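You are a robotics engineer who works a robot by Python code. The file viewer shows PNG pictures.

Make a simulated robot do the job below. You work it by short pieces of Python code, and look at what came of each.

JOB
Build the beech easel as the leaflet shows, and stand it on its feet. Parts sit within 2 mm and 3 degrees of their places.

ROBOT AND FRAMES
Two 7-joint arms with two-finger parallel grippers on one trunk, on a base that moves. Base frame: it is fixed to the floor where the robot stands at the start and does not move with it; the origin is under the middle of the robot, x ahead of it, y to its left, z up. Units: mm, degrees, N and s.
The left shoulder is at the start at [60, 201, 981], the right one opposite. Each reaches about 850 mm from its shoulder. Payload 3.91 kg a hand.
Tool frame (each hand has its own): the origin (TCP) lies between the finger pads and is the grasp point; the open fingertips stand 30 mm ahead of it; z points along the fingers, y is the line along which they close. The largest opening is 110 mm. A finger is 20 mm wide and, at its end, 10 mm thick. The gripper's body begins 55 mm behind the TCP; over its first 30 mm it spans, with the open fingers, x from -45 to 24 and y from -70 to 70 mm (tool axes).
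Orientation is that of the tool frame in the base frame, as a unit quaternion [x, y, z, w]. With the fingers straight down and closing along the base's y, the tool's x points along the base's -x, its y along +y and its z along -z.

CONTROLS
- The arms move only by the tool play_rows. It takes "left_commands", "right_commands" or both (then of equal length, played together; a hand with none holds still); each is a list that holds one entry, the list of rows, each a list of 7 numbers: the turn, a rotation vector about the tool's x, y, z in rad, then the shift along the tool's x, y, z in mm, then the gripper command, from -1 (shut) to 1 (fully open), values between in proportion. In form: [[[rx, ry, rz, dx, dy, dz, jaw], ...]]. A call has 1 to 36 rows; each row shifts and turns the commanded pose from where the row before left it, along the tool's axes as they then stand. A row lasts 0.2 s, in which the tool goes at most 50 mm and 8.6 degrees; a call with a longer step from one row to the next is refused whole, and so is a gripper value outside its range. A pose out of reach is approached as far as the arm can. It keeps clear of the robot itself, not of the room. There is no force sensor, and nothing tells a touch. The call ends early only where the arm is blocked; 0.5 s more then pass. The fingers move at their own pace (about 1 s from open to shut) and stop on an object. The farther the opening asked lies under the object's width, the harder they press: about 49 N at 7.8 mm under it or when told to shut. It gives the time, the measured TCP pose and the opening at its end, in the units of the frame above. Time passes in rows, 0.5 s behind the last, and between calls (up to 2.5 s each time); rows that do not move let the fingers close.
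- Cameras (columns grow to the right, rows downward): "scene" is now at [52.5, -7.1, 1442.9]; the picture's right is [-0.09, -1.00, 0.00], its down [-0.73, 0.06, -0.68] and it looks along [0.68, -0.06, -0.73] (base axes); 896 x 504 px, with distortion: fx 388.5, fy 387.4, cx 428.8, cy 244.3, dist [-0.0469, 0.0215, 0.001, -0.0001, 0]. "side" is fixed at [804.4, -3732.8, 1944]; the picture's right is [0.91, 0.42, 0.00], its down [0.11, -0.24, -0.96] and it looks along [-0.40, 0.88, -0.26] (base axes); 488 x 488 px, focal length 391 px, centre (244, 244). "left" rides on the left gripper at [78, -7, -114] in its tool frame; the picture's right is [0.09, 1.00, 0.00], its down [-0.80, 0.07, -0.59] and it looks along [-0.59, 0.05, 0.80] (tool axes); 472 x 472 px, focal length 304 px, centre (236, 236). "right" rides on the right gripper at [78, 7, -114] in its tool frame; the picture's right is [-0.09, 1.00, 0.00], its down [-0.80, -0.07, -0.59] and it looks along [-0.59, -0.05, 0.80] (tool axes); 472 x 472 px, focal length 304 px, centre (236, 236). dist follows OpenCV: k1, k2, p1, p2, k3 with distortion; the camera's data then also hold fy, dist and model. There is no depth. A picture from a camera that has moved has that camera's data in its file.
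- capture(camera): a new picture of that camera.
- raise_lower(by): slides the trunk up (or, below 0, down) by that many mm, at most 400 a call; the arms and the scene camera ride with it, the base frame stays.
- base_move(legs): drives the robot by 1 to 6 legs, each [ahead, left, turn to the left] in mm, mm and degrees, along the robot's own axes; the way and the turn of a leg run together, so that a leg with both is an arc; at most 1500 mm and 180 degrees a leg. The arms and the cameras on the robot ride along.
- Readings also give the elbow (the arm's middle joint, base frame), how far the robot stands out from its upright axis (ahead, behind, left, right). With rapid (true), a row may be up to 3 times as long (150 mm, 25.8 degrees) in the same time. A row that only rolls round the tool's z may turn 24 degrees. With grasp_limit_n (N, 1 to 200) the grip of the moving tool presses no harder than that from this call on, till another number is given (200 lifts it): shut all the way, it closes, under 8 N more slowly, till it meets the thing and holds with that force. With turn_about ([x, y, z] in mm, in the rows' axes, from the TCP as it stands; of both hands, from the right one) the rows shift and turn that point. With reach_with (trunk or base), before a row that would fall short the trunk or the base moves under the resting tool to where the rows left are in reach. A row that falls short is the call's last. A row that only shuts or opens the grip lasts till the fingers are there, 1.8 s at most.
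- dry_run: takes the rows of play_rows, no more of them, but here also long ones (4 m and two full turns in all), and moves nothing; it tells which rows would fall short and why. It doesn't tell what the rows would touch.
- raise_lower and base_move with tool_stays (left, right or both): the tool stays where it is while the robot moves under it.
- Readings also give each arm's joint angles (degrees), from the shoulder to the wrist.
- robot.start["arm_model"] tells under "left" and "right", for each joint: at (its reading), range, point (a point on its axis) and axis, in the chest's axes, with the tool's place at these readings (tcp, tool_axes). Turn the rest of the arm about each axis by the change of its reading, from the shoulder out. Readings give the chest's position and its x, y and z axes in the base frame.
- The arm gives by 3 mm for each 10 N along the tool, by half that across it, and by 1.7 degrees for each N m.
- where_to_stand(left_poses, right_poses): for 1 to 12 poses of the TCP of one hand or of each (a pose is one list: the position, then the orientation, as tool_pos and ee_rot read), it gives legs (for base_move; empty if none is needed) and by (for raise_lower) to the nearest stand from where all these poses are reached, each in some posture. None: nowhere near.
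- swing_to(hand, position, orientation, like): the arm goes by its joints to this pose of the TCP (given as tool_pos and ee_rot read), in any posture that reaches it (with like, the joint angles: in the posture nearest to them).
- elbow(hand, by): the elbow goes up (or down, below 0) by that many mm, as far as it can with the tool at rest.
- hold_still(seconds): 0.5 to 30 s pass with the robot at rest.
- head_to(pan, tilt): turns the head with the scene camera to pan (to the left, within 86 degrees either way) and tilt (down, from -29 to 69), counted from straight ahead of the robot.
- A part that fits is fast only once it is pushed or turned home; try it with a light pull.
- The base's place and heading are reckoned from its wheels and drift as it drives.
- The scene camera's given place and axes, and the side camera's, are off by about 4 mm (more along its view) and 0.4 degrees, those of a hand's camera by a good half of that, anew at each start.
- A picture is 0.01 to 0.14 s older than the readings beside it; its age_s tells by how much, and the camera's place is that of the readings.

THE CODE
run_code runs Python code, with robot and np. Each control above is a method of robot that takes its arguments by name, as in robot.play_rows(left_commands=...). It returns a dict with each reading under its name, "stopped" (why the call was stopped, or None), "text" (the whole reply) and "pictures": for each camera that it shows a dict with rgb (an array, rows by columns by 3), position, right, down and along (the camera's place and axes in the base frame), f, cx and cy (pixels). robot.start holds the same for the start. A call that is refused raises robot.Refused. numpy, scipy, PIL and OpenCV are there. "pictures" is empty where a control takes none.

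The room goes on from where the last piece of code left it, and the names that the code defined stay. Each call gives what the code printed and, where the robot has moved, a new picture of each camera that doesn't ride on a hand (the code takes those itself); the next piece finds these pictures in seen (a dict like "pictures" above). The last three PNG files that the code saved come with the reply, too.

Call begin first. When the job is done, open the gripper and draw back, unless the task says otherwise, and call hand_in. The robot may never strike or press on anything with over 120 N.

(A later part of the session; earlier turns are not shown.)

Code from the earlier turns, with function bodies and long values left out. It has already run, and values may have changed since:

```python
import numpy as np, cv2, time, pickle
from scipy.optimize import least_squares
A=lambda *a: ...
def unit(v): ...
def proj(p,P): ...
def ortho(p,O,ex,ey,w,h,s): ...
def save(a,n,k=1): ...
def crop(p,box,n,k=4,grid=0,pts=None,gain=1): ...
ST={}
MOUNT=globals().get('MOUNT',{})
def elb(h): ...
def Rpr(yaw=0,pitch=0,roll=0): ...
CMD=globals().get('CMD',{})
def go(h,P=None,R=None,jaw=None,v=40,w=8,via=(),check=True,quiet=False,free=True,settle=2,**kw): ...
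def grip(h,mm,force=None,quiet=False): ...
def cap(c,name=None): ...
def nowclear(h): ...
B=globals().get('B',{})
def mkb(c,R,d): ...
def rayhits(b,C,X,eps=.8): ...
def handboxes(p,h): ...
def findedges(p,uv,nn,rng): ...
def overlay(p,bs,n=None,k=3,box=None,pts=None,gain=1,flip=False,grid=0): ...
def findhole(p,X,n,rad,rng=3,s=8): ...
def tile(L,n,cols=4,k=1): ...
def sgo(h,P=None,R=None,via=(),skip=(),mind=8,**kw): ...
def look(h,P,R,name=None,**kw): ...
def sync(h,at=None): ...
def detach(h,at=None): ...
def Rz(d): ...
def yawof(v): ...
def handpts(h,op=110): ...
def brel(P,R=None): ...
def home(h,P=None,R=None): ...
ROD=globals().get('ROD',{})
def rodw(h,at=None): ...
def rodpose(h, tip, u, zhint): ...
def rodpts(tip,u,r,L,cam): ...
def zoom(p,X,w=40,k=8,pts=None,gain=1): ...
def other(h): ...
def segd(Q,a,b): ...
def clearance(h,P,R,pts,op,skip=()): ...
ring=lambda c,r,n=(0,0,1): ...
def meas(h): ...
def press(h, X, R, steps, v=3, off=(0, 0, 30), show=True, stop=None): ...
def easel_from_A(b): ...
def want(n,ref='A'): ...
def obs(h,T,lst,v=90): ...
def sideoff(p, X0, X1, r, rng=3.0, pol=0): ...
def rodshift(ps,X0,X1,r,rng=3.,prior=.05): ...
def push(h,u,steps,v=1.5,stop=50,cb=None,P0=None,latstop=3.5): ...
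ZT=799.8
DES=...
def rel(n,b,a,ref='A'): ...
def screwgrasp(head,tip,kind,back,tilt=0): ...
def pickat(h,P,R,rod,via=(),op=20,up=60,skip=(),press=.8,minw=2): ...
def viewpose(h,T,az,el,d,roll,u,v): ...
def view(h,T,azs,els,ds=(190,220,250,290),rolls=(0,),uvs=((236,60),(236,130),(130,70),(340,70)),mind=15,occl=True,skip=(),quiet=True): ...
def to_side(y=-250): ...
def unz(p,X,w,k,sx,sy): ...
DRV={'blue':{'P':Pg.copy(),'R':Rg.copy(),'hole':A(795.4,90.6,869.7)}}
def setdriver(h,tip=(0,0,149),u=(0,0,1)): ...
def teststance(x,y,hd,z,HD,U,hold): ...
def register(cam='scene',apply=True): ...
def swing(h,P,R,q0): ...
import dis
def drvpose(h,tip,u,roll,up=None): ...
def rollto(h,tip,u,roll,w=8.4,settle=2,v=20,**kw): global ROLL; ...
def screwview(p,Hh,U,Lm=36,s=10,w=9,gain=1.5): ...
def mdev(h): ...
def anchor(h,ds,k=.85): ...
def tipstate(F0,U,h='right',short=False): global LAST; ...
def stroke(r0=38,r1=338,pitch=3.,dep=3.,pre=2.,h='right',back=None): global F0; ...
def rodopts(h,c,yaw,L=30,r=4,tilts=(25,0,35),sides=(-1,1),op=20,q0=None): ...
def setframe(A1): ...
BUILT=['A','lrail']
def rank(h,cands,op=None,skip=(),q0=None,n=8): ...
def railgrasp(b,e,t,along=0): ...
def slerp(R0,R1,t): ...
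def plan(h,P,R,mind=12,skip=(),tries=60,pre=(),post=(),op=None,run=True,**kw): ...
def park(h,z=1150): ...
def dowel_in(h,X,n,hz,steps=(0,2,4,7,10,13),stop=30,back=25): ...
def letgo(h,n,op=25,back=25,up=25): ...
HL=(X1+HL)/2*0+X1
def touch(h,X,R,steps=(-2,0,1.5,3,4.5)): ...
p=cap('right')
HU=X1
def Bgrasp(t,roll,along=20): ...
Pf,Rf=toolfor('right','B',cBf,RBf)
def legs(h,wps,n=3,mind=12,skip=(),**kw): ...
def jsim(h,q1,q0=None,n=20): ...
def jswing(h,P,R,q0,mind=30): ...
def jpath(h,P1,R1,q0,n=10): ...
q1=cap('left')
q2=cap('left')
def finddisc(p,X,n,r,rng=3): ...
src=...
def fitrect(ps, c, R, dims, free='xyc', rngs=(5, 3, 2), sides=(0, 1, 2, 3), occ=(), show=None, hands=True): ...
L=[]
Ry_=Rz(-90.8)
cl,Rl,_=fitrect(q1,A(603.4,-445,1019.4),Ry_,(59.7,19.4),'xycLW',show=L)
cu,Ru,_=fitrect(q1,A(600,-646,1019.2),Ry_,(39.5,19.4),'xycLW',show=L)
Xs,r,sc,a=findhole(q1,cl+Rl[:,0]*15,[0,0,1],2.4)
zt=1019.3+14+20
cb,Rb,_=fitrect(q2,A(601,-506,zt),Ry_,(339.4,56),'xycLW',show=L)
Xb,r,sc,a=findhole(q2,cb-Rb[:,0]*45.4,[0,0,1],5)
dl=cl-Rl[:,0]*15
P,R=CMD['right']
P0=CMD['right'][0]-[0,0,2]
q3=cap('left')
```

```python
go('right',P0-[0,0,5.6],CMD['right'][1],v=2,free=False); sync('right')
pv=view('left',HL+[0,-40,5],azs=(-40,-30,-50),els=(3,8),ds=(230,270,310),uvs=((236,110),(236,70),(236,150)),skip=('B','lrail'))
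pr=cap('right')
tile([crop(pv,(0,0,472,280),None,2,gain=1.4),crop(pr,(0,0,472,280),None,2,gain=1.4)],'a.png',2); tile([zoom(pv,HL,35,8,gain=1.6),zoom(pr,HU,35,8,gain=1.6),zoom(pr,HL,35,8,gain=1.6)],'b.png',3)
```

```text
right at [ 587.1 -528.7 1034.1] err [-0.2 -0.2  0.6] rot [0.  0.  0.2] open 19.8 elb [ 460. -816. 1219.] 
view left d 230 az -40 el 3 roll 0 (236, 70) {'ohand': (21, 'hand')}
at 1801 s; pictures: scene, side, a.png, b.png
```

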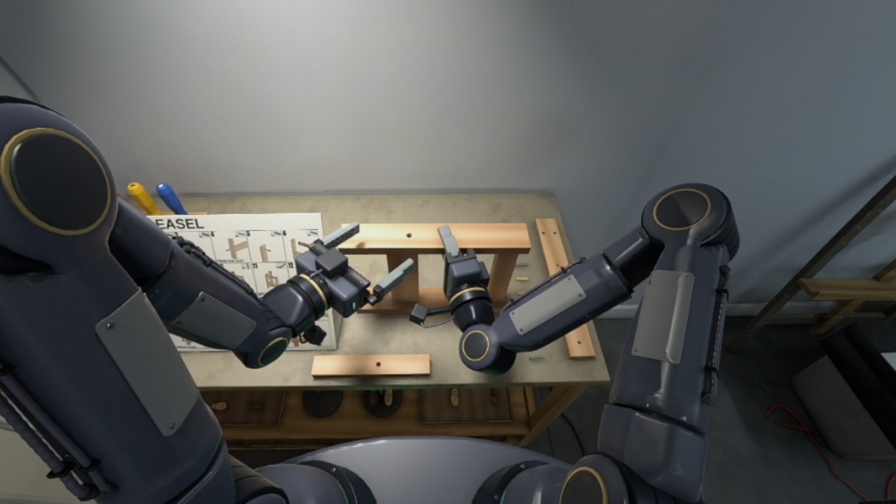

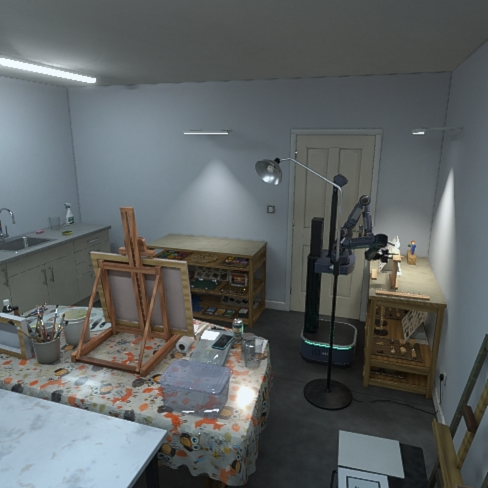

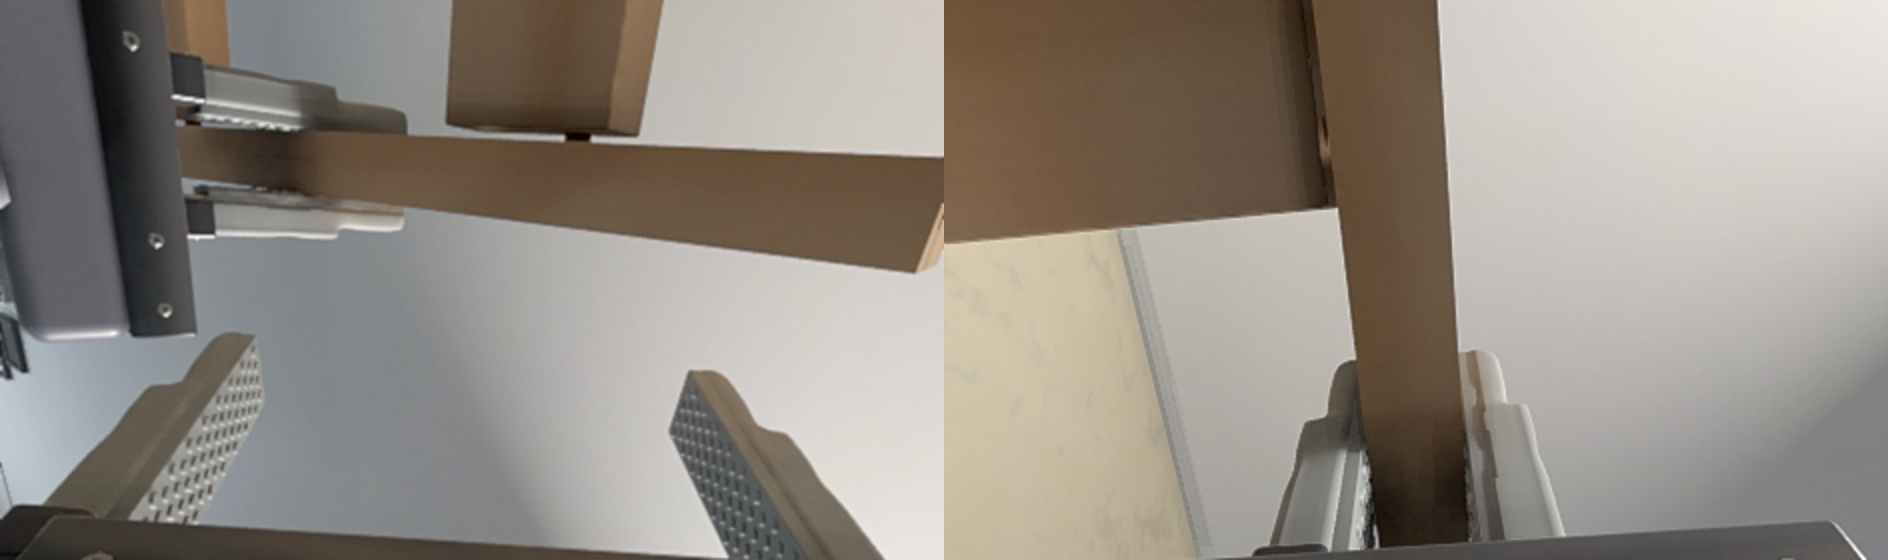

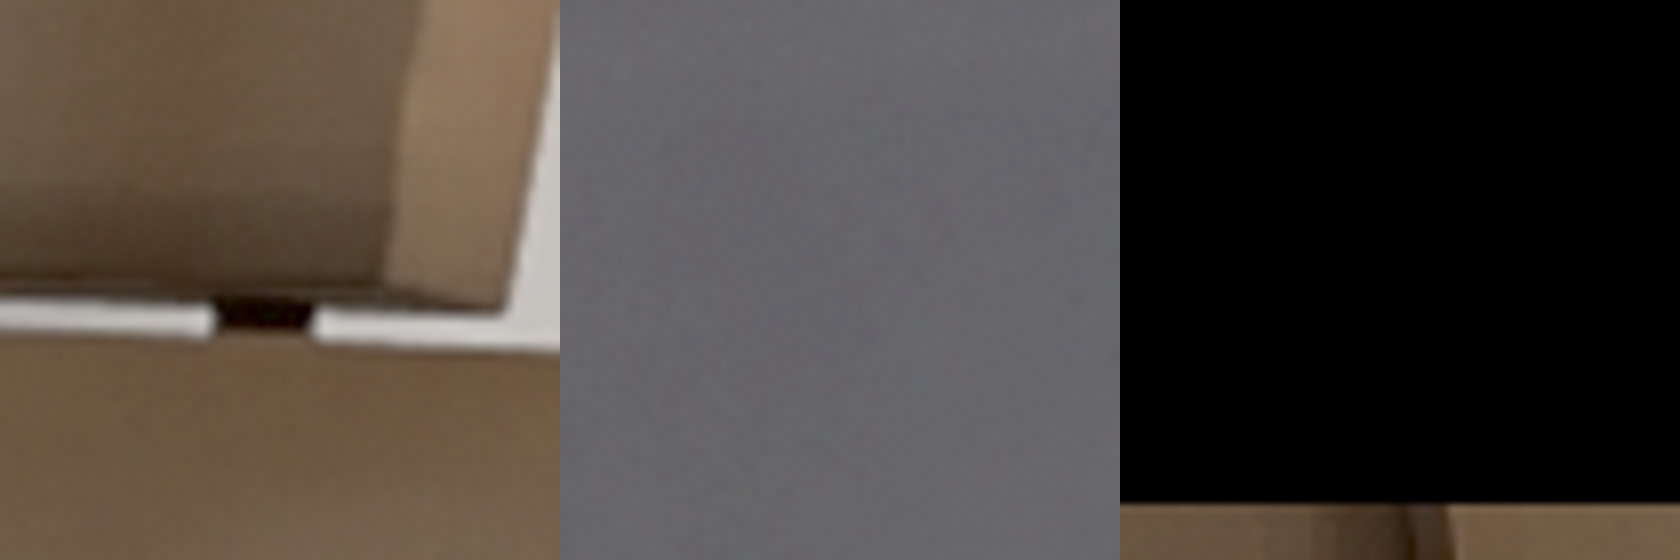

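```python
grip('right',48); detach('right'); P,R=CMD['right']
go('right',P-R[:,2]*62,R,v=12,quiet=True); print(nowclear('right'),ST['right_joint angles'])
plan('right',[500,-740,1120],Rpr(30,55)@Rz(90) if False else slerp(R,Rpr(20,20),.4),mind=15); park('right')
Rp=Rpr(-10,0); top=(HL+HU)/2; top[2]=1019.3+20+4.7
plan('left',top+[0,0,45],Rp,post=[(top+[0,0,100],Rp)]); grip('left',0,quiet=True); anchor('left',[mdev('left')],.6); print(ST['left_joint angles'])
rec=press('left',top,Rp,[-3,0,5,10,14,18,21,24,26],stop=76)
go('left',top+[0,0,50],Rp,v=10,quiet=True)
```

```text
right opening 47.8 dev [-0.1 -0.2  0.3] [-0.   0.1  0.1]
{'lrail': (67, 'hand'), 'B': (21, 'hand'), 'ohand': (63, 'hand')} [17.1, 70.1, 30.7, 142.6, -15.6, -104.6, 35.0]
plan right try 0 {'B': (20, 'hand')}
plan right try 0 {}
right home None [-8.3, -10.6, 6.1, 113.0, -21.8, 73.4, 17.7]
plan left try 0 {'B': (15, 'hand')}
[-46.0, 50.3, -22.1, 71.9, -0.2, 70.3, 21.3]
cmd -3.0 went -3.1 F~0 lat [-0.4 -0.4]
cmd 0.0 went -1.4 F~5 lat [ 1.  -0.5]
cmd 5.0 went -0.3 F~18 lat [0.7 0.4]
cmd 10.0 went 0.6 F~31 lat [ 0.8 -0.5]
cmd 14.0 went 2.5 F~38 lat [ 0.4 -0.2]
cmd 18.0 went 3.5 F~48 lat [-0.1 -0.7]
cmd 21.0 went 3.7 F~58 lat [ 0.3 -0.6]
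cmd 24.0 went 5.2 F~63 lat [-0.1 -1. ]
cmd 26.0 went 5.1 F~70 lat [ 0.7 -0.4]
at 1828 s; pictures: scene, side
```

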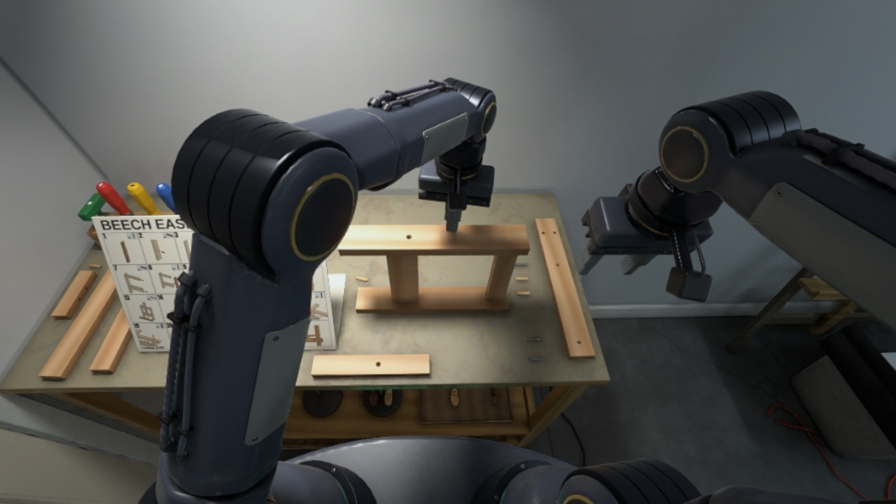

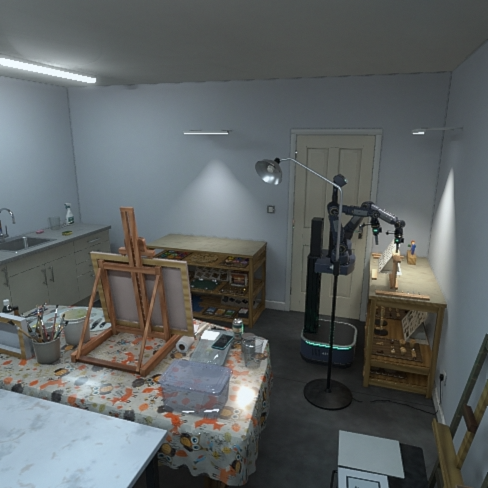

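```python
for X in (HU,HL+[0,-8,0]):
    t=A(X[0],X[1],1039.3); go('left',t+[0,0,45],Rp,v=25,quiet=True)
    rec=press('left',t,Rp,[-2,1,8,14,18,20],stop=65); go('left',t+[0,0,45],Rp,v=10,quiet=True)
plan('left',[520,-380,1200],Rpr(0,5))
DES['B']=mkb([208.7,0,169.7],np.array([[0,0,1],[0,-1,0],[1,0,0]],float).T,[339.4,56,20]); print(want('B'),B['B']); BUILT.append('B'); setframe(B['A'])
grip('right',100,quiet=True)
pu=view('right',HU,azs=(50,40,60),els=(-12,-5),ds=(170,200,230,270),uvs=((236,110),(236,70),(236,150)),skip=('B','urail'))
tile([zoom(pu,HU,50,7,gain=1.6),zoom(pu,HL-[0,15,0],35,10,gain=1.6)],'b.png',2)
```

```text
cmd -2.0 went -2.4 F~1 lat [ 0.9 -0.6]
cmd 1.0 went -0.3 F~4 lat [ 0.7 -1. ]
cmd 8.0 went -0.3 F~28 lat [ 0.8 -0.9]
cmd 14.0 went 0.8 F~44 lat [ 0.4 -1. ]
cmd 18.0 went 0.8 F~57 lat [ 0.5 -1.1]
cmd 20.0 went 0.8 F~64 lat [ 0.6 -1. ]
cmd -2.0 went -0.5 F~-5 lat [-0.4  0. ]
cmd 1.0 went 0.1 F~3 lat [ 0.4 -1.1]
cmd 8.0 went -0.6 F~29 lat [-0.2 -1.3]
cmd 14.0 went -0.6 F~49 lat [-0.2 -1.3]
cmd 18.0 went 0.2 F~59 lat [-0.4 -1. ]
cmd 20.0 went 0.2 F~66 lat [-0.5 -0.9]
plan left try 0 {}
{'c': array([ 602.892, -504.517, 1028.5  ]), 'R': array([[-0.012,  1.   ,  0.   ],
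       [-1.   , -0.012,  0.   ],
       [ 0.   ,  0.   ,  1.   ]]), 'd': array([339.4,  56. ,  20. ])} {'c': array([ 603.177, -505.904, 1033.523]), 'R': array([[-0.018,  1.   , -0.   ],
       [-1.   , -0.018,  0.   ],
       [ 0.   ,  0.   ,  1.   ]]), 'd': array([339.4,  56. ,  20. ])}
view right d 170 az 50 el -12 roll 0 (236, 110) {'B': (21, 'hand')}
at 1853 s; pictures: scene, side, b.png
```

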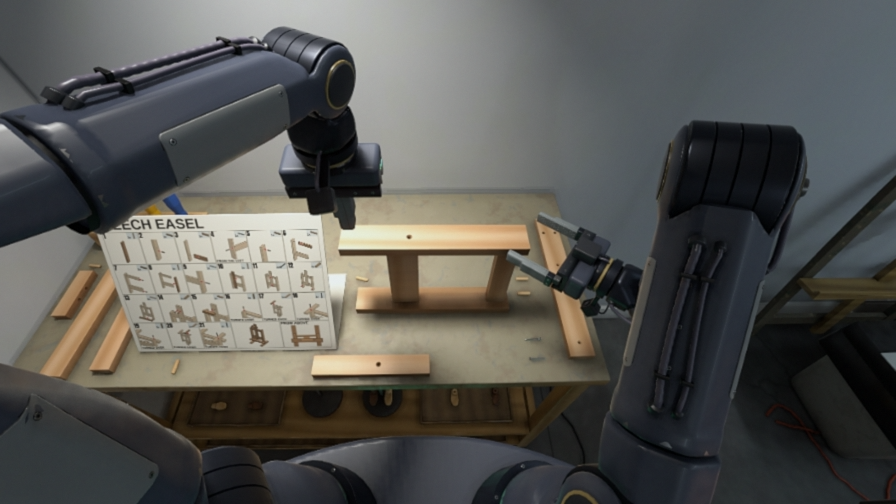

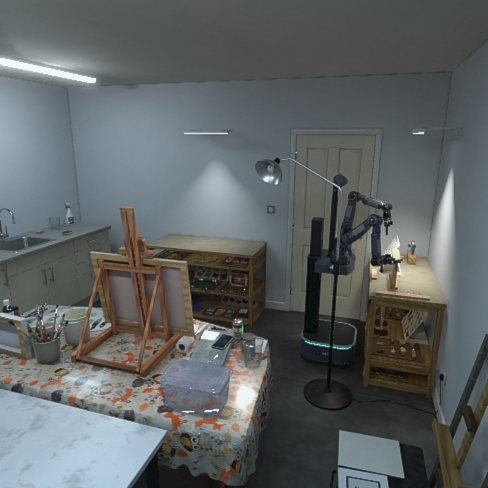

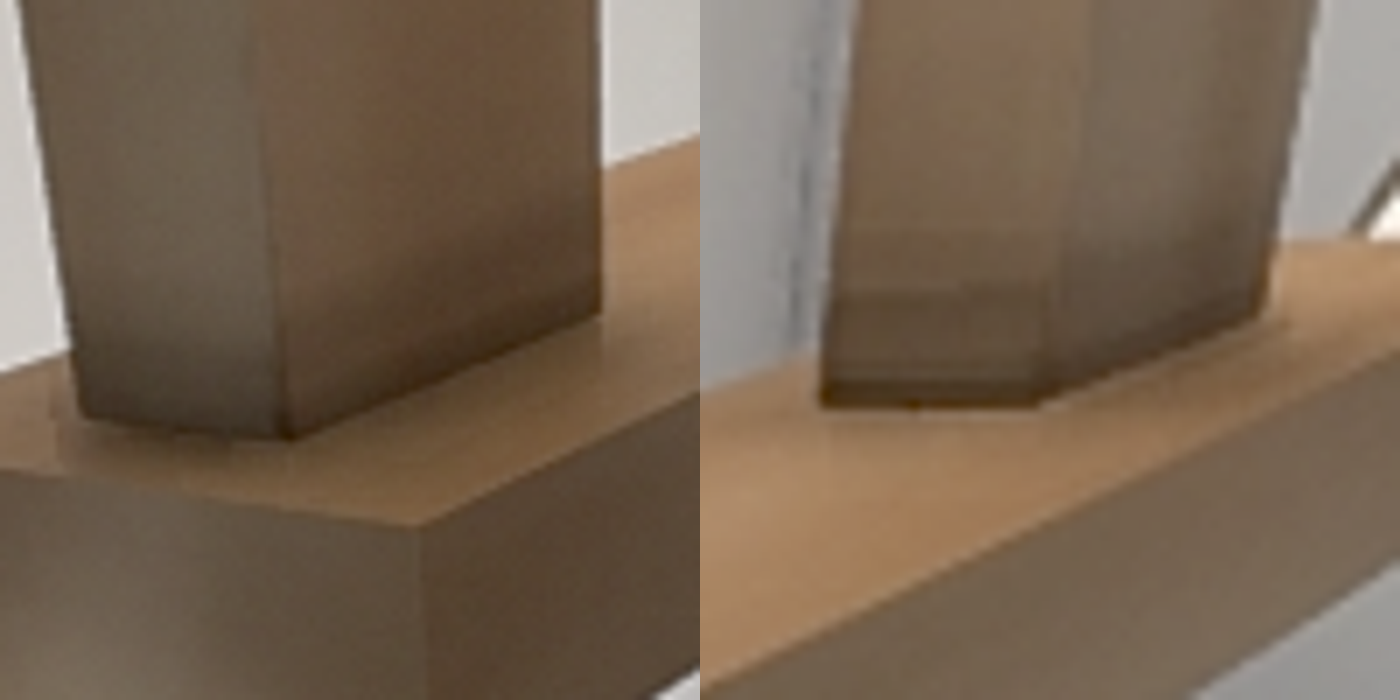

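```python
dis.dis(screwgrasp) if False else None
f=screwgrasp.__code__; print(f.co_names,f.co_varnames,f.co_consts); f=pickat.__code__; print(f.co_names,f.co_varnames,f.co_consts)
for t in(0,20): print(screwgrasp(A(780,-745,ZT),A(780,-695,ZT),'C',10,t))
P,R=CMD['right']; plan('right',[640,-800,1050],Rpr(40,20),pre=[(P+[-10,-40,0],R)]); print(ST['right_joint angles'])
plan('right',[770,-720,890],Rpr(0,5),jaw=40); p=cap('right'); print(ST['right_joint angles'])
a=ortho(p,[800,-680,ZT+4],[0,-1,0],[-1,0,0],80,120,8); a=np.ascontiguousarray(a)
for y in range(-760,-679,10): cv2.line(a,((-680-y)*8,0),((-680-y)*8,12),(255,255,0)); cv2.putText(a,str(y),((-680-y)*8-15,24),0,.35,(255,255,0))
for x in range(680,801,10): cv2.line(a,(0,(800-x)*8),(12,(800-x)*8),(255,255,0)); cv2.putText(a,str(x),(14,(800-x)*8+4),0,.35,(255,255,0))
save(a,'a.png')
```

```text
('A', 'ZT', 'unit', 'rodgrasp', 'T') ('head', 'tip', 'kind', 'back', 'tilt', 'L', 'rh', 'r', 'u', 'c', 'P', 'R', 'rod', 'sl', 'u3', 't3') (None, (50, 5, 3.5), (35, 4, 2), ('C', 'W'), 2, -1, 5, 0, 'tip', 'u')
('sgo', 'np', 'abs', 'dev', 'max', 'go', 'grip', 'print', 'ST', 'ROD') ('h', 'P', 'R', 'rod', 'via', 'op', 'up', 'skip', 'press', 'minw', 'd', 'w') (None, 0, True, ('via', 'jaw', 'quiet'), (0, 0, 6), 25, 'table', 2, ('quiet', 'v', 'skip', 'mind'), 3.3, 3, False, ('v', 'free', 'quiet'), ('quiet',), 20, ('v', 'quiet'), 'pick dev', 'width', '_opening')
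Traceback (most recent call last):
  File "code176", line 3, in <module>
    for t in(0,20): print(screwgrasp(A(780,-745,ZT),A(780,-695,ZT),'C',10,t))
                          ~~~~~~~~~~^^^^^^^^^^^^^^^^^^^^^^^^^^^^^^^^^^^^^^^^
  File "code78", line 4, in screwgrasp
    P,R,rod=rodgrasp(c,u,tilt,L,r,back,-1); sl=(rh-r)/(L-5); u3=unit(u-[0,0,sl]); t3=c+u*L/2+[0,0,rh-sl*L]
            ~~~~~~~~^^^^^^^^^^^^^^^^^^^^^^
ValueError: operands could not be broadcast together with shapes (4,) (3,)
at 1853 s; pictures: none, as the robot has not moved
```

```python
for t in(0,20): print(screwgrasp(A(780,-745),A(780,-695),'C',10,t))
P,R=CMD['right']; plan('right',[640,-800,1050],Rpr(40,20),pre=[(P+[-10,-40,0],R)]); print(ST['right_joint angles'])
plan('right',[770,-720,890],Rpr(0,5),jaw=40); p=cap('right'); print(ST['right_joint angles'])
def gridview(p,x0,x1,y0,y1,z,s=8,st=10,gain=1):
    a=ortho(p,[x1,y1,z],[0,-1,0],[-1,0,0],y1-y0,x1-x0,s); a=np.ascontiguousarray(np.clip(a*float(gain),0,255).astype(np.uint8))
    for y in range(int(np.ceil(y0/st))*st,int(y1)+1,st):
        for x in range(int(np.ceil(x0/st))*st,int(x1)+1,st): cv2.circle(a,(int((y1-y)*s),int((x1-x)*s)),1,(0,255,255),-1)
        cv2.putText(a,str(y),(int((y1-y)*s)-15,12),0,.35,(255,255,0))
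    for x in range(int(np.ceil(x0/st))*st,int(x1)+1,st): cv2.putText(a,str(x),(2,int((x1-x)*s)+4),0,.35,(255,255,0))
    return a
save(gridview(p,685,795,-760,-680,ZT+4,9),'a.png')
```

```text
(array([ 780. , -725. ,  829.8]), array([[-0., -1.,  0.],
       [-1.,  0.,  0.],
       [ 0.,  0., -1.]]), {'tip': array([-30.   ,   0.   ,  26.667]), 'u': array([-0.999,  0.   ,  0.033]), 'L': 50, 'r': 3.5})
(array([ 780.   , -735.864,  831.411]), array([[ 0.   , -1.   ,  0.   ],
       [-0.94 ,  0.   ,  0.342],
       [-0.342, -0.   , -0.94 ]]), {'tip': array([-28.728,   0.   ,  40.548]), 'u': array([-0.928,  0.   ,  0.373]), 'L': 50, 'r': 3.5})
plan right try 0 {'B': (20, 'hand')}
[-30.3, 53.7, -79.5, 88.6, 61.7, 68.4, -98.5]
plan right try 0 {}
[-19.9, 87.1, -77.5, 50.2, 64.0, 68.5, -27.7]
at 1858 s; pictures: scene, side, a.png
```

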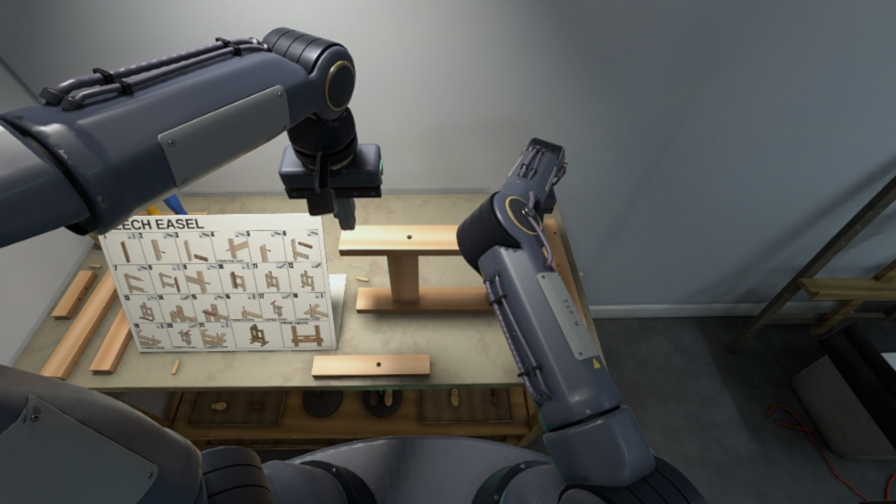

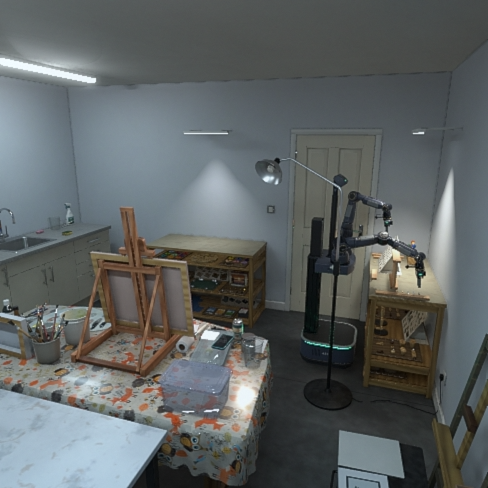

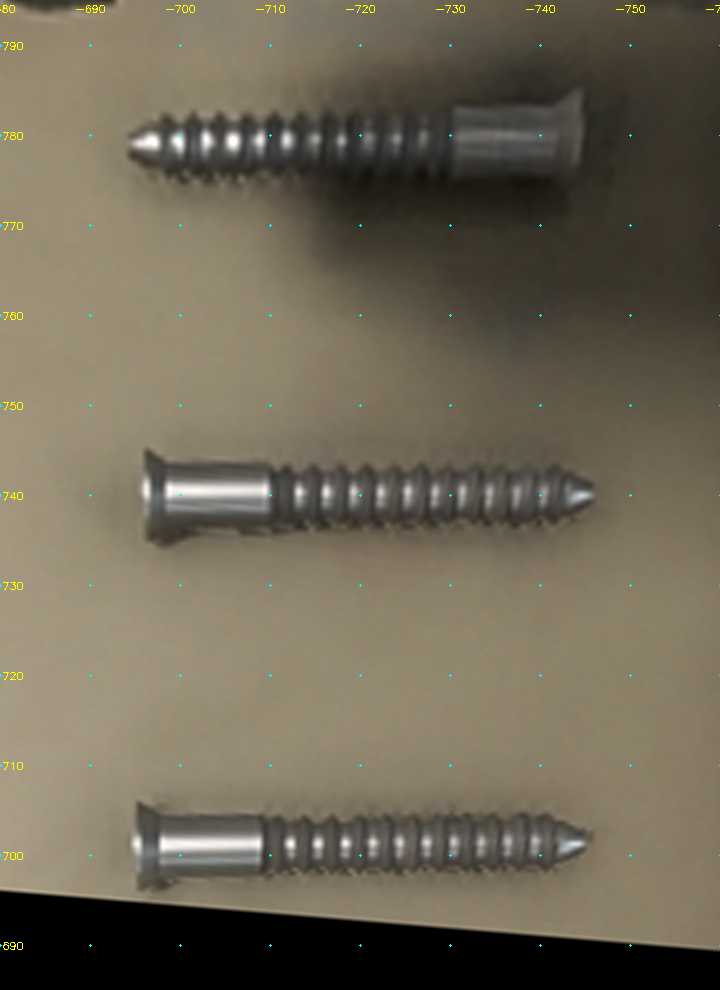

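```python
print(nowclear('right'),elb('right'))
plan('right',[700,-790,1100],Rpr(0,10),pre=[(CMD['right'][0]+[0,-30,60],CMD['right'][1])]); park('right')
P,R,rod=screwgrasp(A(779.7,-744.8),A(779.2,-694.2),'C',3.5,20)
plan('right',P+[0,0,50],R,jaw=20,pre=[(A(620,-790,1120),Rpr(45,10))]); print(ST['right_joint angles'],nowclear('right'))
anchor('right',[mdev('right')],.5)
pickat('right',P,R,rod,up=50)
p=cap('right'); t,uu=rodw('right',p['right_pose']); save(zoom(p,t-uu*25,50,6,pts=rodpts(t,uu,3.5,50,p),gain=1.3),'a.png')
```

```text
{'table': (60, 'hand'), 'mast': (57, 'hand'), 'B': (31, 'hand'), 'urail': (52, 'hand'), 'ohand': (78, 'upper')} [ 484. -586. 1188.]
plan right try 0 {}
plan right try 0 {}
right home None [-11.2, -10.3, 3.2, 112.6, -21.9, 73.9, 17.8]
plan right try 0 {}
[14.5, 77.8, 11.2, 28.1, -11.5, 74.7, -100.8] {'table': (51, 'hand'), 'mast': (55, 'hand')}
pick dev [1.5 0.2 0.5] width 5.5 5.5
at 1874 s; pictures: scene, side, a.png
```

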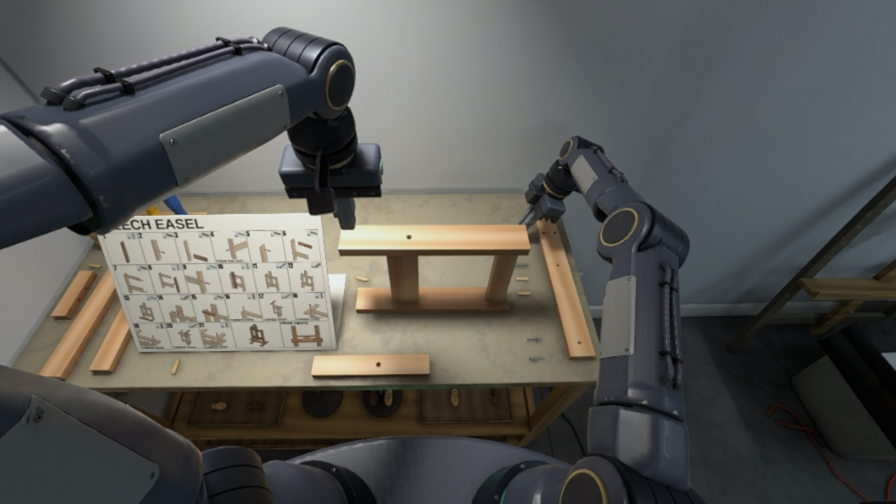

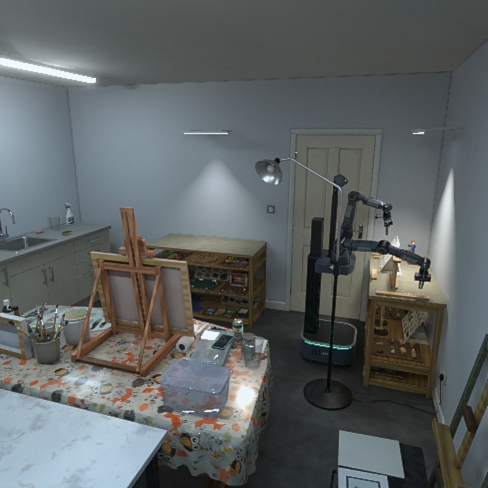

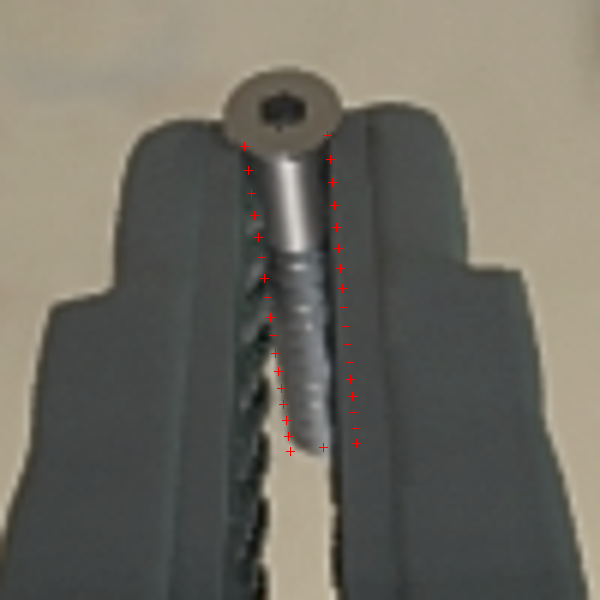

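```python
HS=A(603.3,-460.3,1039.3)
rank('right',[(y,*rodpose('right',HS-[0,0,16],[0,0,-1],Rz(y)@A(1,0,0))) for y in (40,50,60,70)],op=20,q0=[7,42,20,102,61,32,55])
hz=Rz(62)@A(1,0,0); Pi,Ri=rodpose('right',HS,[0,0,-1],hz)
P,R=CMD['right']
sgo('left',[480,-300,1220],Rpr(0,10),quiet=True)
pre=[(A(700,-790,1080),R),(A(600,-720,1190),Rpr(75,40)@Rz(90))]
plan('right',Pi+[0,0,10]-hz*62,Ri,pre=pre,post=[(Pi+[0,0,70]-hz*62,Ri)]); print(ST['right_joint angles'],nowclear('right'))
pr=cap('right'); X1,r,sc,a=findhole(pr,HS,[0,0,1],5.2); print(X1,r,sc)
tile([crop(pr,(136,100,336,290),None,4,pts=proj(pr,X1)),a],'b.png',2)
```

```text
right 40 0.0 {'B': (12, 'hand'), 'lrail': (33, 'hand'), 'urail': (61, 'hand')} [-36, 35, -21, 128, 153, 43, 5] [324, -672, 1430]
right 50 0.0 {'B': (12, 'hand'), 'lrail': (33, 'hand'), 'urail': (52, 'hand')} [-8, 33, 5, 124, 135, 34, 2] [347, -759, 1405]
right 60 0.0 {'B': (12, 'hand'), 'lrail': (33, 'hand'), 'urail': (47, 'hand')} [0, 35, 9, 119, 107, 32, 19] [354, -781, 1393]
right 70 0.0 {'B': (12, 'hand'), 'lrail': (33, 'hand'), 'urail': (49, 'hand')} [0, 37, 6, 112, 84, 39, 36] [364, -780, 1386]
plan right try 0 {}
[6.5, 24.1, 7.1, 122.9, 88.8, 38.2, 33.2] {'lrail': (77, 'hand'), 'B': (40, 'hand'), 'urail': (60, 'hand')}
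[ 602.425 -460.175 1039.3  ] 5.200000000000001 0.13605913333083688
at 1884 s; pictures: scene, side, b.png
```

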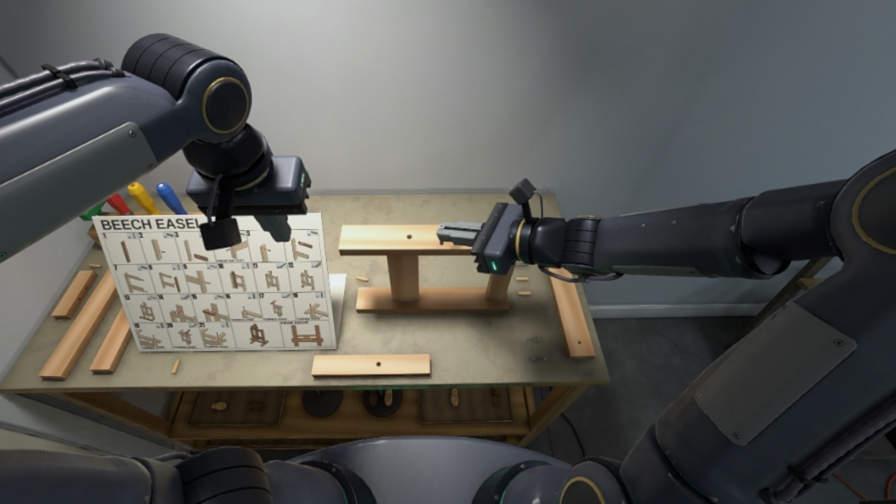

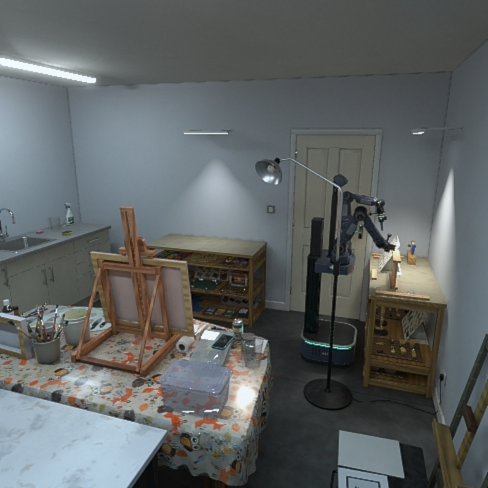

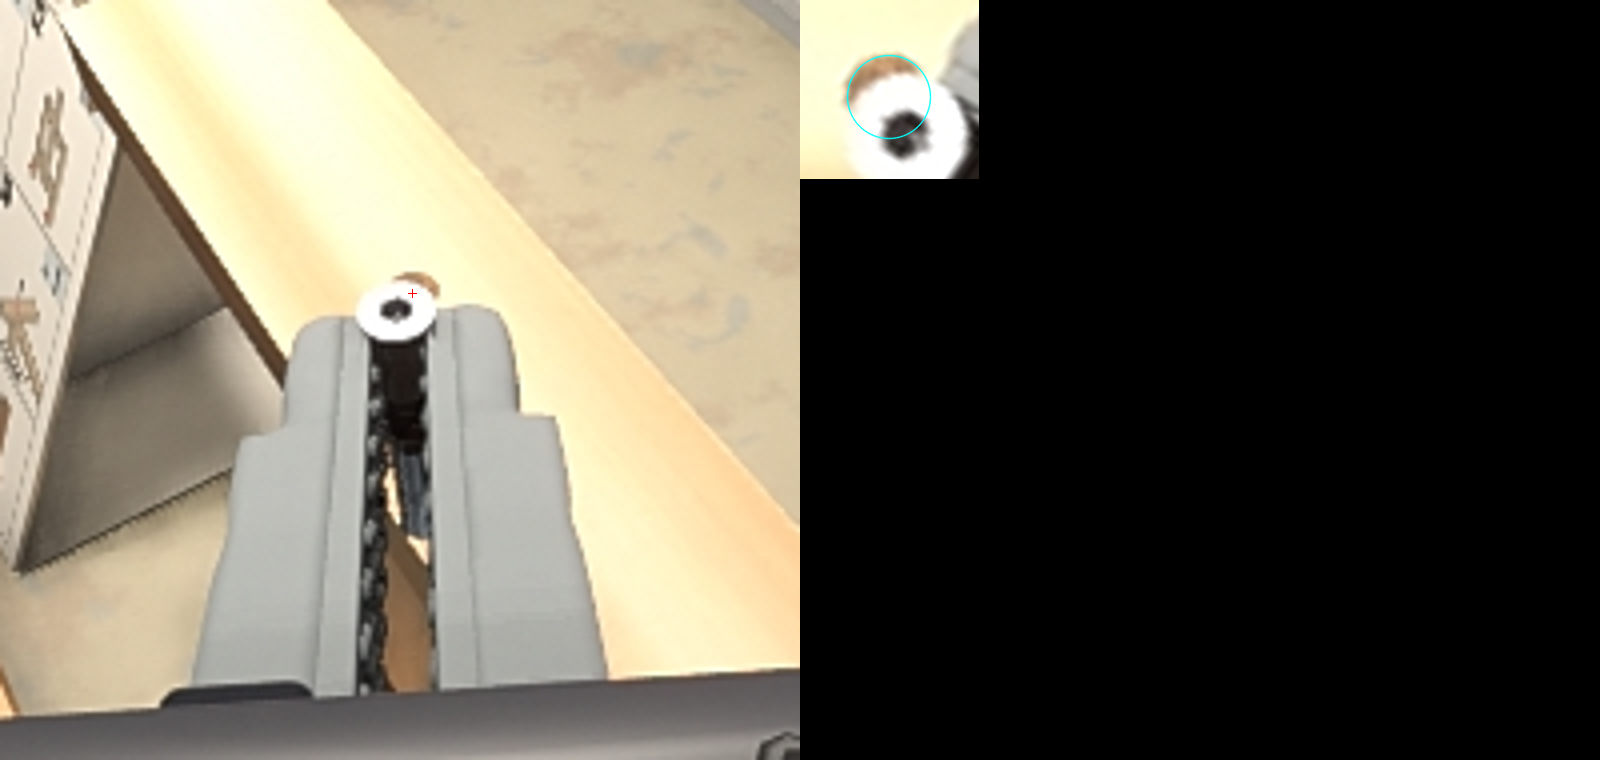

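```python
go('right',Pi+[0,0,10]-hz*78,Ri,quiet=True); pr=cap('right'); X1,r,sc,a=findhole(pr,HS,[0,0,1],5.2); print(X1,r,sc); HS=X1
anchor('right',[mdev('right')],.5); Pi,Ri=rodpose('right',HS,[0,0,-1],hz)
go('right',Pi+[0,0,3],Ri,via=[(Pi+[0,0,10],Ri)],v=15,quiet=True); grip('left',100,quiet=True)
pl=view('left',HS+[0,0,15],azs=(-28,-38,-18),els=(20,30),ds=(170,200,230),uvs=((236,70),(236,110)),skip=('B',))
t,uu=rodw('right'); Xl,r,sc,a2=findhole(pl,HS,[0,0,1],5.2); print(Xl,sc)
o1=sideoff(pl,t-uu*5,t-uu*15,3.2); o2=sideoff(pl,t-uu*15,t-uu*25,3.2); print(o1,o2,(Xl-HS)@o1[1])
tile([zoom(pl,HS+[0,0,15],50,7,pts=np.vstack([rodpts(t,uu,3.5,50,pl),HS]),gain=1.2),a,a2],'b.png',3)
```

```text
[ 602.3 -459.3 1039.3] 4.800000000000001 0.28005050288614125
view left d 230 az -38 el 20 roll 0 (236, 70) {'ohand': (24, 'hand')}
[ 603.675 -460.925 1039.3  ] 0.22600228129117575
(np.float64(-1.850000000000004), array([0.62 , 0.785, 0.001]), np.float64(19.210660457611162)) (np.float64(-1.4000000000000057), array([0.62 , 0.785, 0.001]), np.float64(13.94128036499018)) -0.4234975465544684
at 1893 s; pictures: scene, side
```

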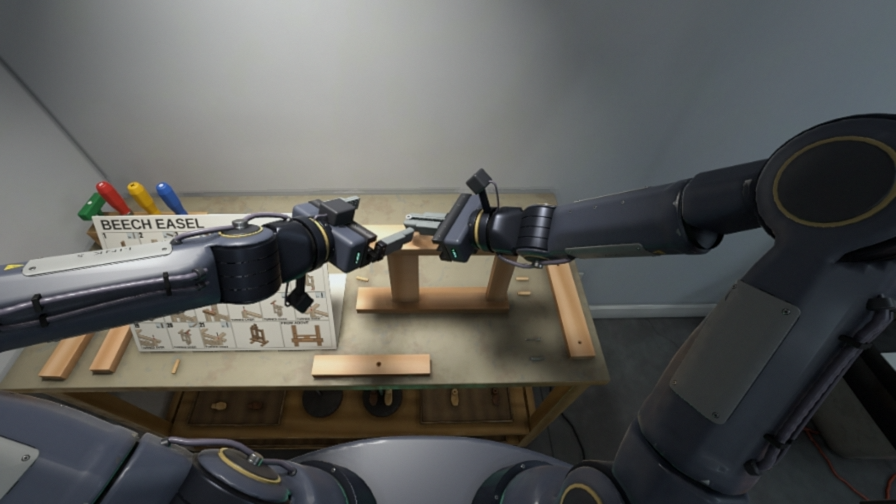

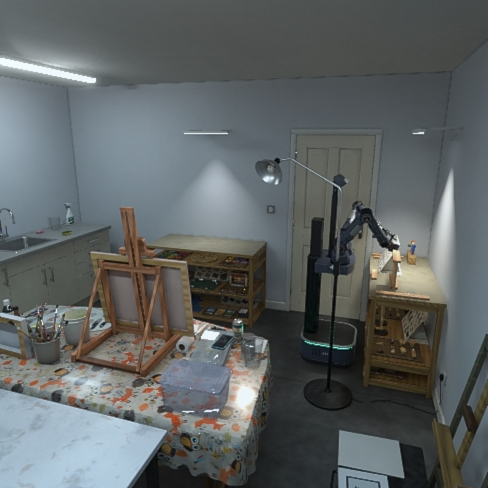

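```python
save(zoom(pl,HS+[0,0,15],45,10,pts=np.vstack([rodpts(t,uu,3.5,50,pl),HS]),gain=1.2),'a.png')
```

```text
at 1893 s; pictures: a.png
```

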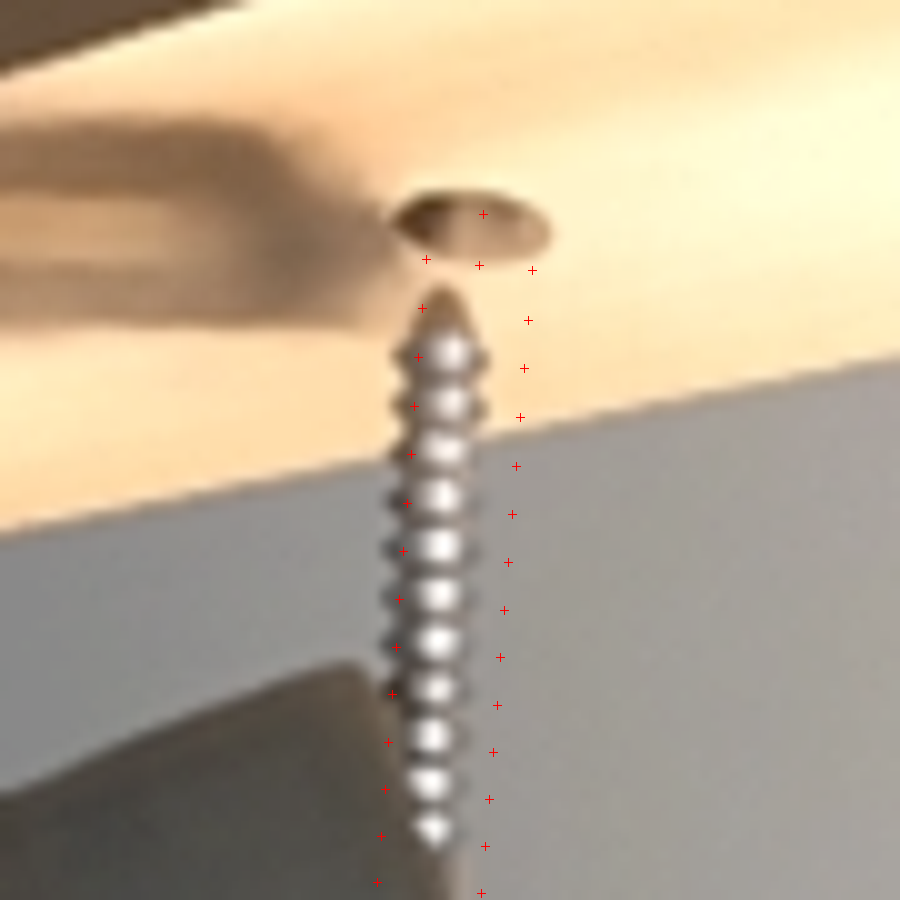

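```python
def setrod(h,t,u):
    P,R=CMD[h]; ROD[h]=dict(ROD[h],tip=R.T@(t-P),u=R.T@unit(u))
n=o1[1]; setrod('right',t-(2.3-0.7)*n+[0,0,.7],uu-n*1.05/23)
Pi,Ri=rodpose('right',HS,[0,0,-1],hz); go('right',Pi+[0,0,2],Ri,v=3,quiet=True)
pl2=cap('left'); t,uu=rodw('right')
rec=push('right',[0,0,-1],[2,5,9,13,17],P0=Pi,stop=9,v=2)
pl3=cap('left')
tile([zoom(pl2,HS+[0,0,15],45,8,pts=np.vstack([rodpts(t,uu,3.5,50,pl2),HS]),gain=1.2),zoom(pl3,HS+[0,0,15],45,8,gain=1.2)],'a.png',2)
```

```text
cmd 2.0 went 3.0 F~-6 lat [0.6 0.  0. ] rot [-0.1  0.2  0.1] 5.5
cmd 5.0 went 5.1 F~-0 lat [ 0.8 -0.2  0. ] rot [-0.   0.2  0. ] 5.5
cmd 9.0 went 9.7 F~-4 lat [ 1.1 -0.6  0. ] rot [-0.1  0.2 -0. ] 5.5
cmd 13.0 went 13.9 F~-6 lat [ 0.1 -0.6  0. ] rot [-0.1  0.1 -0. ] 5.5
cmd 17.0 went 17.2 F~-1 lat [ 1.1 -0.7  0. ] rot [-0.1  0.2  0.1] 5.5
at 1898 s; pictures: scene, side, a.png
```

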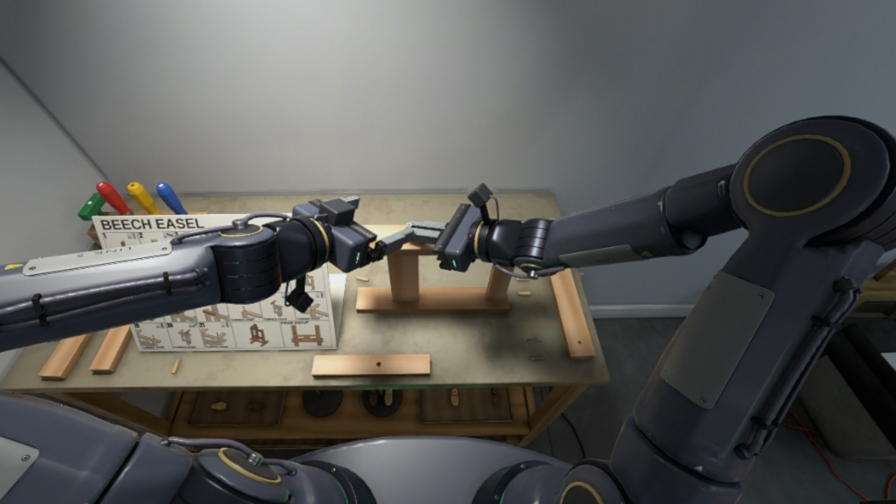

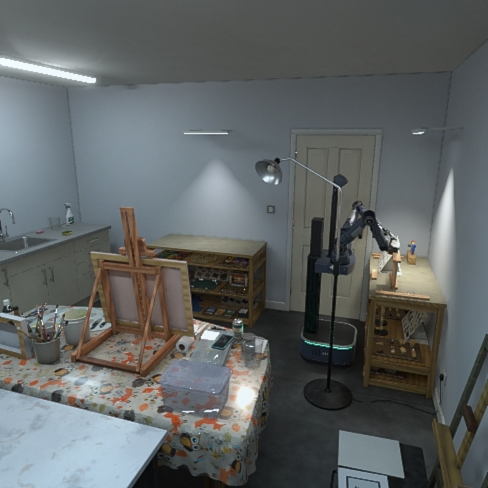

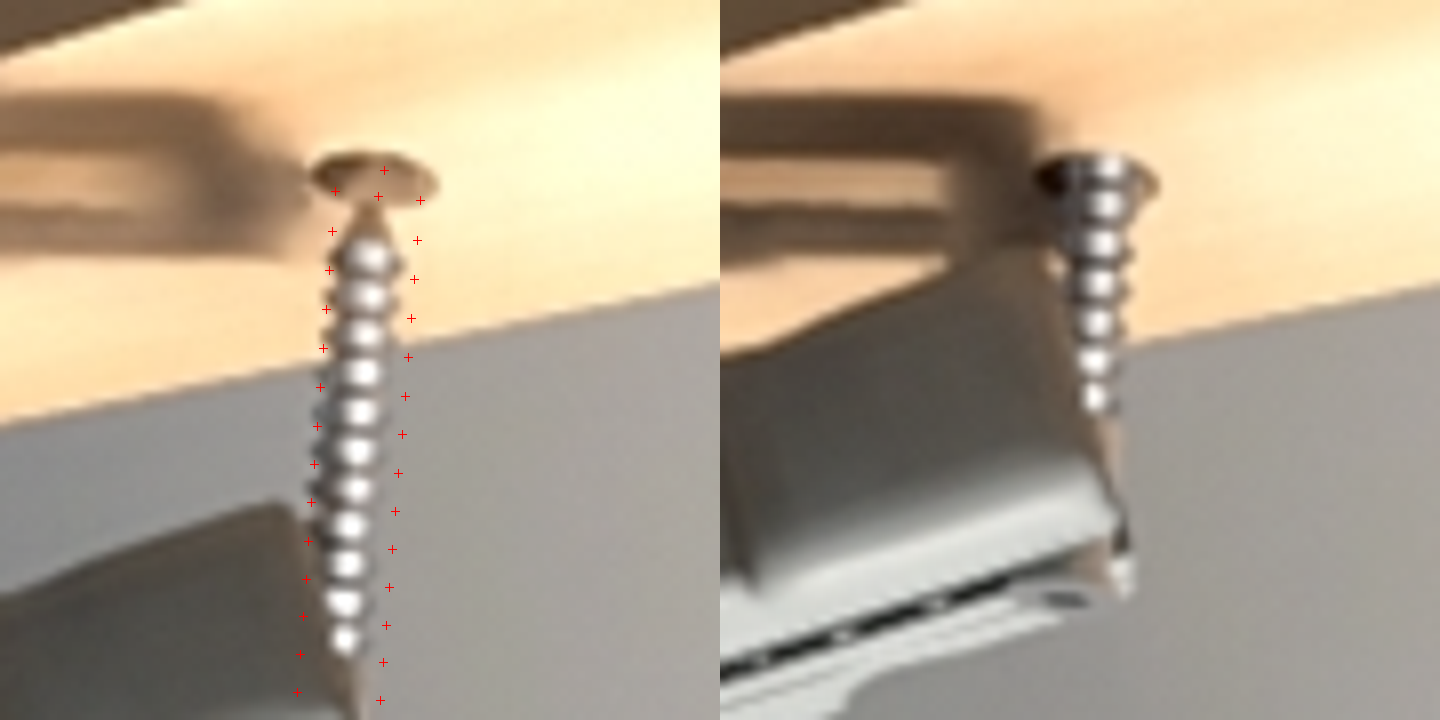

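```python
rec=push('right',[0,0,-1],[19,21,22.5],P0=Pi,stop=9,v=2)
grip('right',28); P,R=CMD['right']; go('right',P-hz*35+[0,0,10],R,v=12,quiet=True)
pl3=cap('left'); save(screwview(pl3,Xl,A(0,0,-1),gain=1.),'a.png',2)
sgo('right',CMD['right'][0]+[-20,-60,80],R,quiet=True)
P,R=CMD['left']; sgo('left',P+[-50,40,90],R,quiet=True); park('left'); park('right')
```

```text
cmd 19.0 went 19.6 F~-4 lat [0.4 0.1 0. ] rot [-0.1  0.2  0.1] 5.5
cmd 21.0 went 21.9 F~-5 lat [0.3 0.4 0. ] rot [-0.1  0.2  0. ] 5.5
cmd 22.5 went 22.2 F~2 lat [ 0.4 -0.2  0. ] rot [-0.1  0.1  0.1] 5.5
right opening 28.2 dev [ 0.3  0.1 -1.4] [-0.   0.2  0. ]
left home None [-9.6, -10.5, 5.9, 113.2, -21.8, 73.8, 19.4]
right home None [-6.3, -10.4, 7.5, 112.7, -21.1, 73.6, 17.0]
at 1913 s; pictures: scene, side, a.png
```

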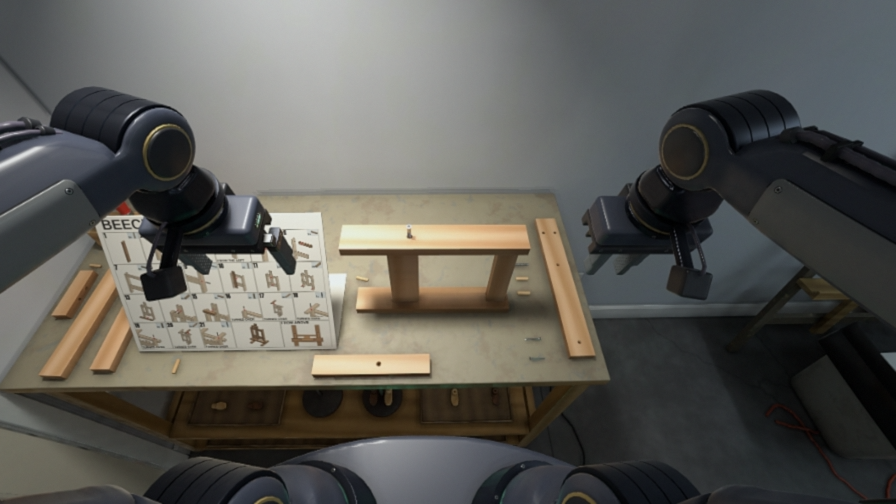

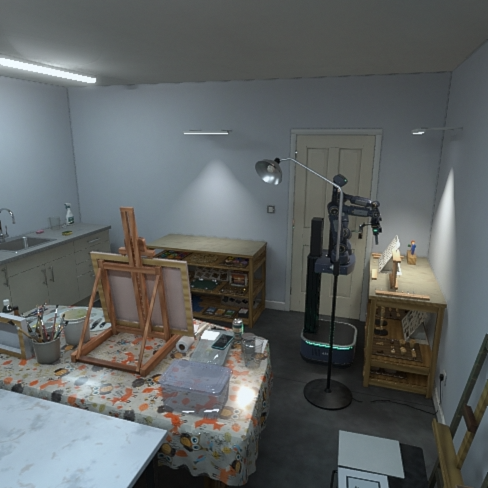

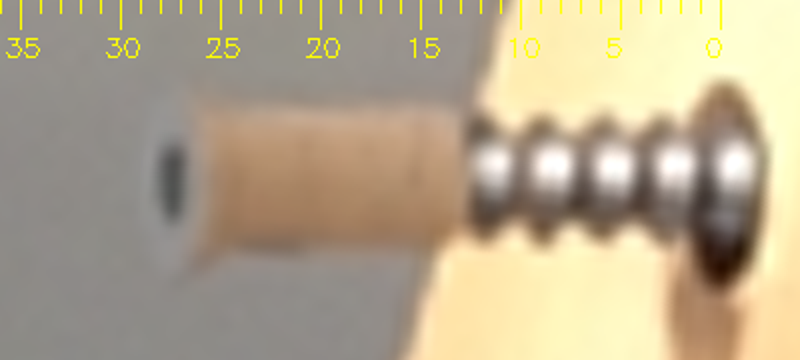

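```python
home('right',*brel([400,-240,1270],Rpr(0,25))); grip('right',55,quiet=True)
to_side(-170)
hole=DRV['blue']['hole']; Rv=Rpr(90,0)
p1=look('right',[795,20,1060],Rpr(90,10),via=[([780,-60,1220],Rpr(70,30)),([790,0,1100],Rpr(85,5))])
p2=look('right',[770,70,1060],Rpr(30,5)); p3=look('right',[795,90,1050],Rv)
top=A(hole[0],hole[1],995)
tile([zoom(p,top-[0,0,50],75,4,pts=np.array([top,top-[0,0,40],top-[0,0,104],hole])) for p in(p1,p2,p3)],'a.png',3)
```

```text
right home None [-6.6, -8.2, 8.1, 100.9, -24.6, 68.1, 15.4]
base (array([ 122.8, -164.7]), np.float64(74.83), 1129.9)
register n 172 shift [-2.68 -6.4   1.09] med res 0.2
register n 163 shift [ 0.01 -0.01  0.  ] med res 0.19
at 1935 s; pictures: scene, side, a.png
```

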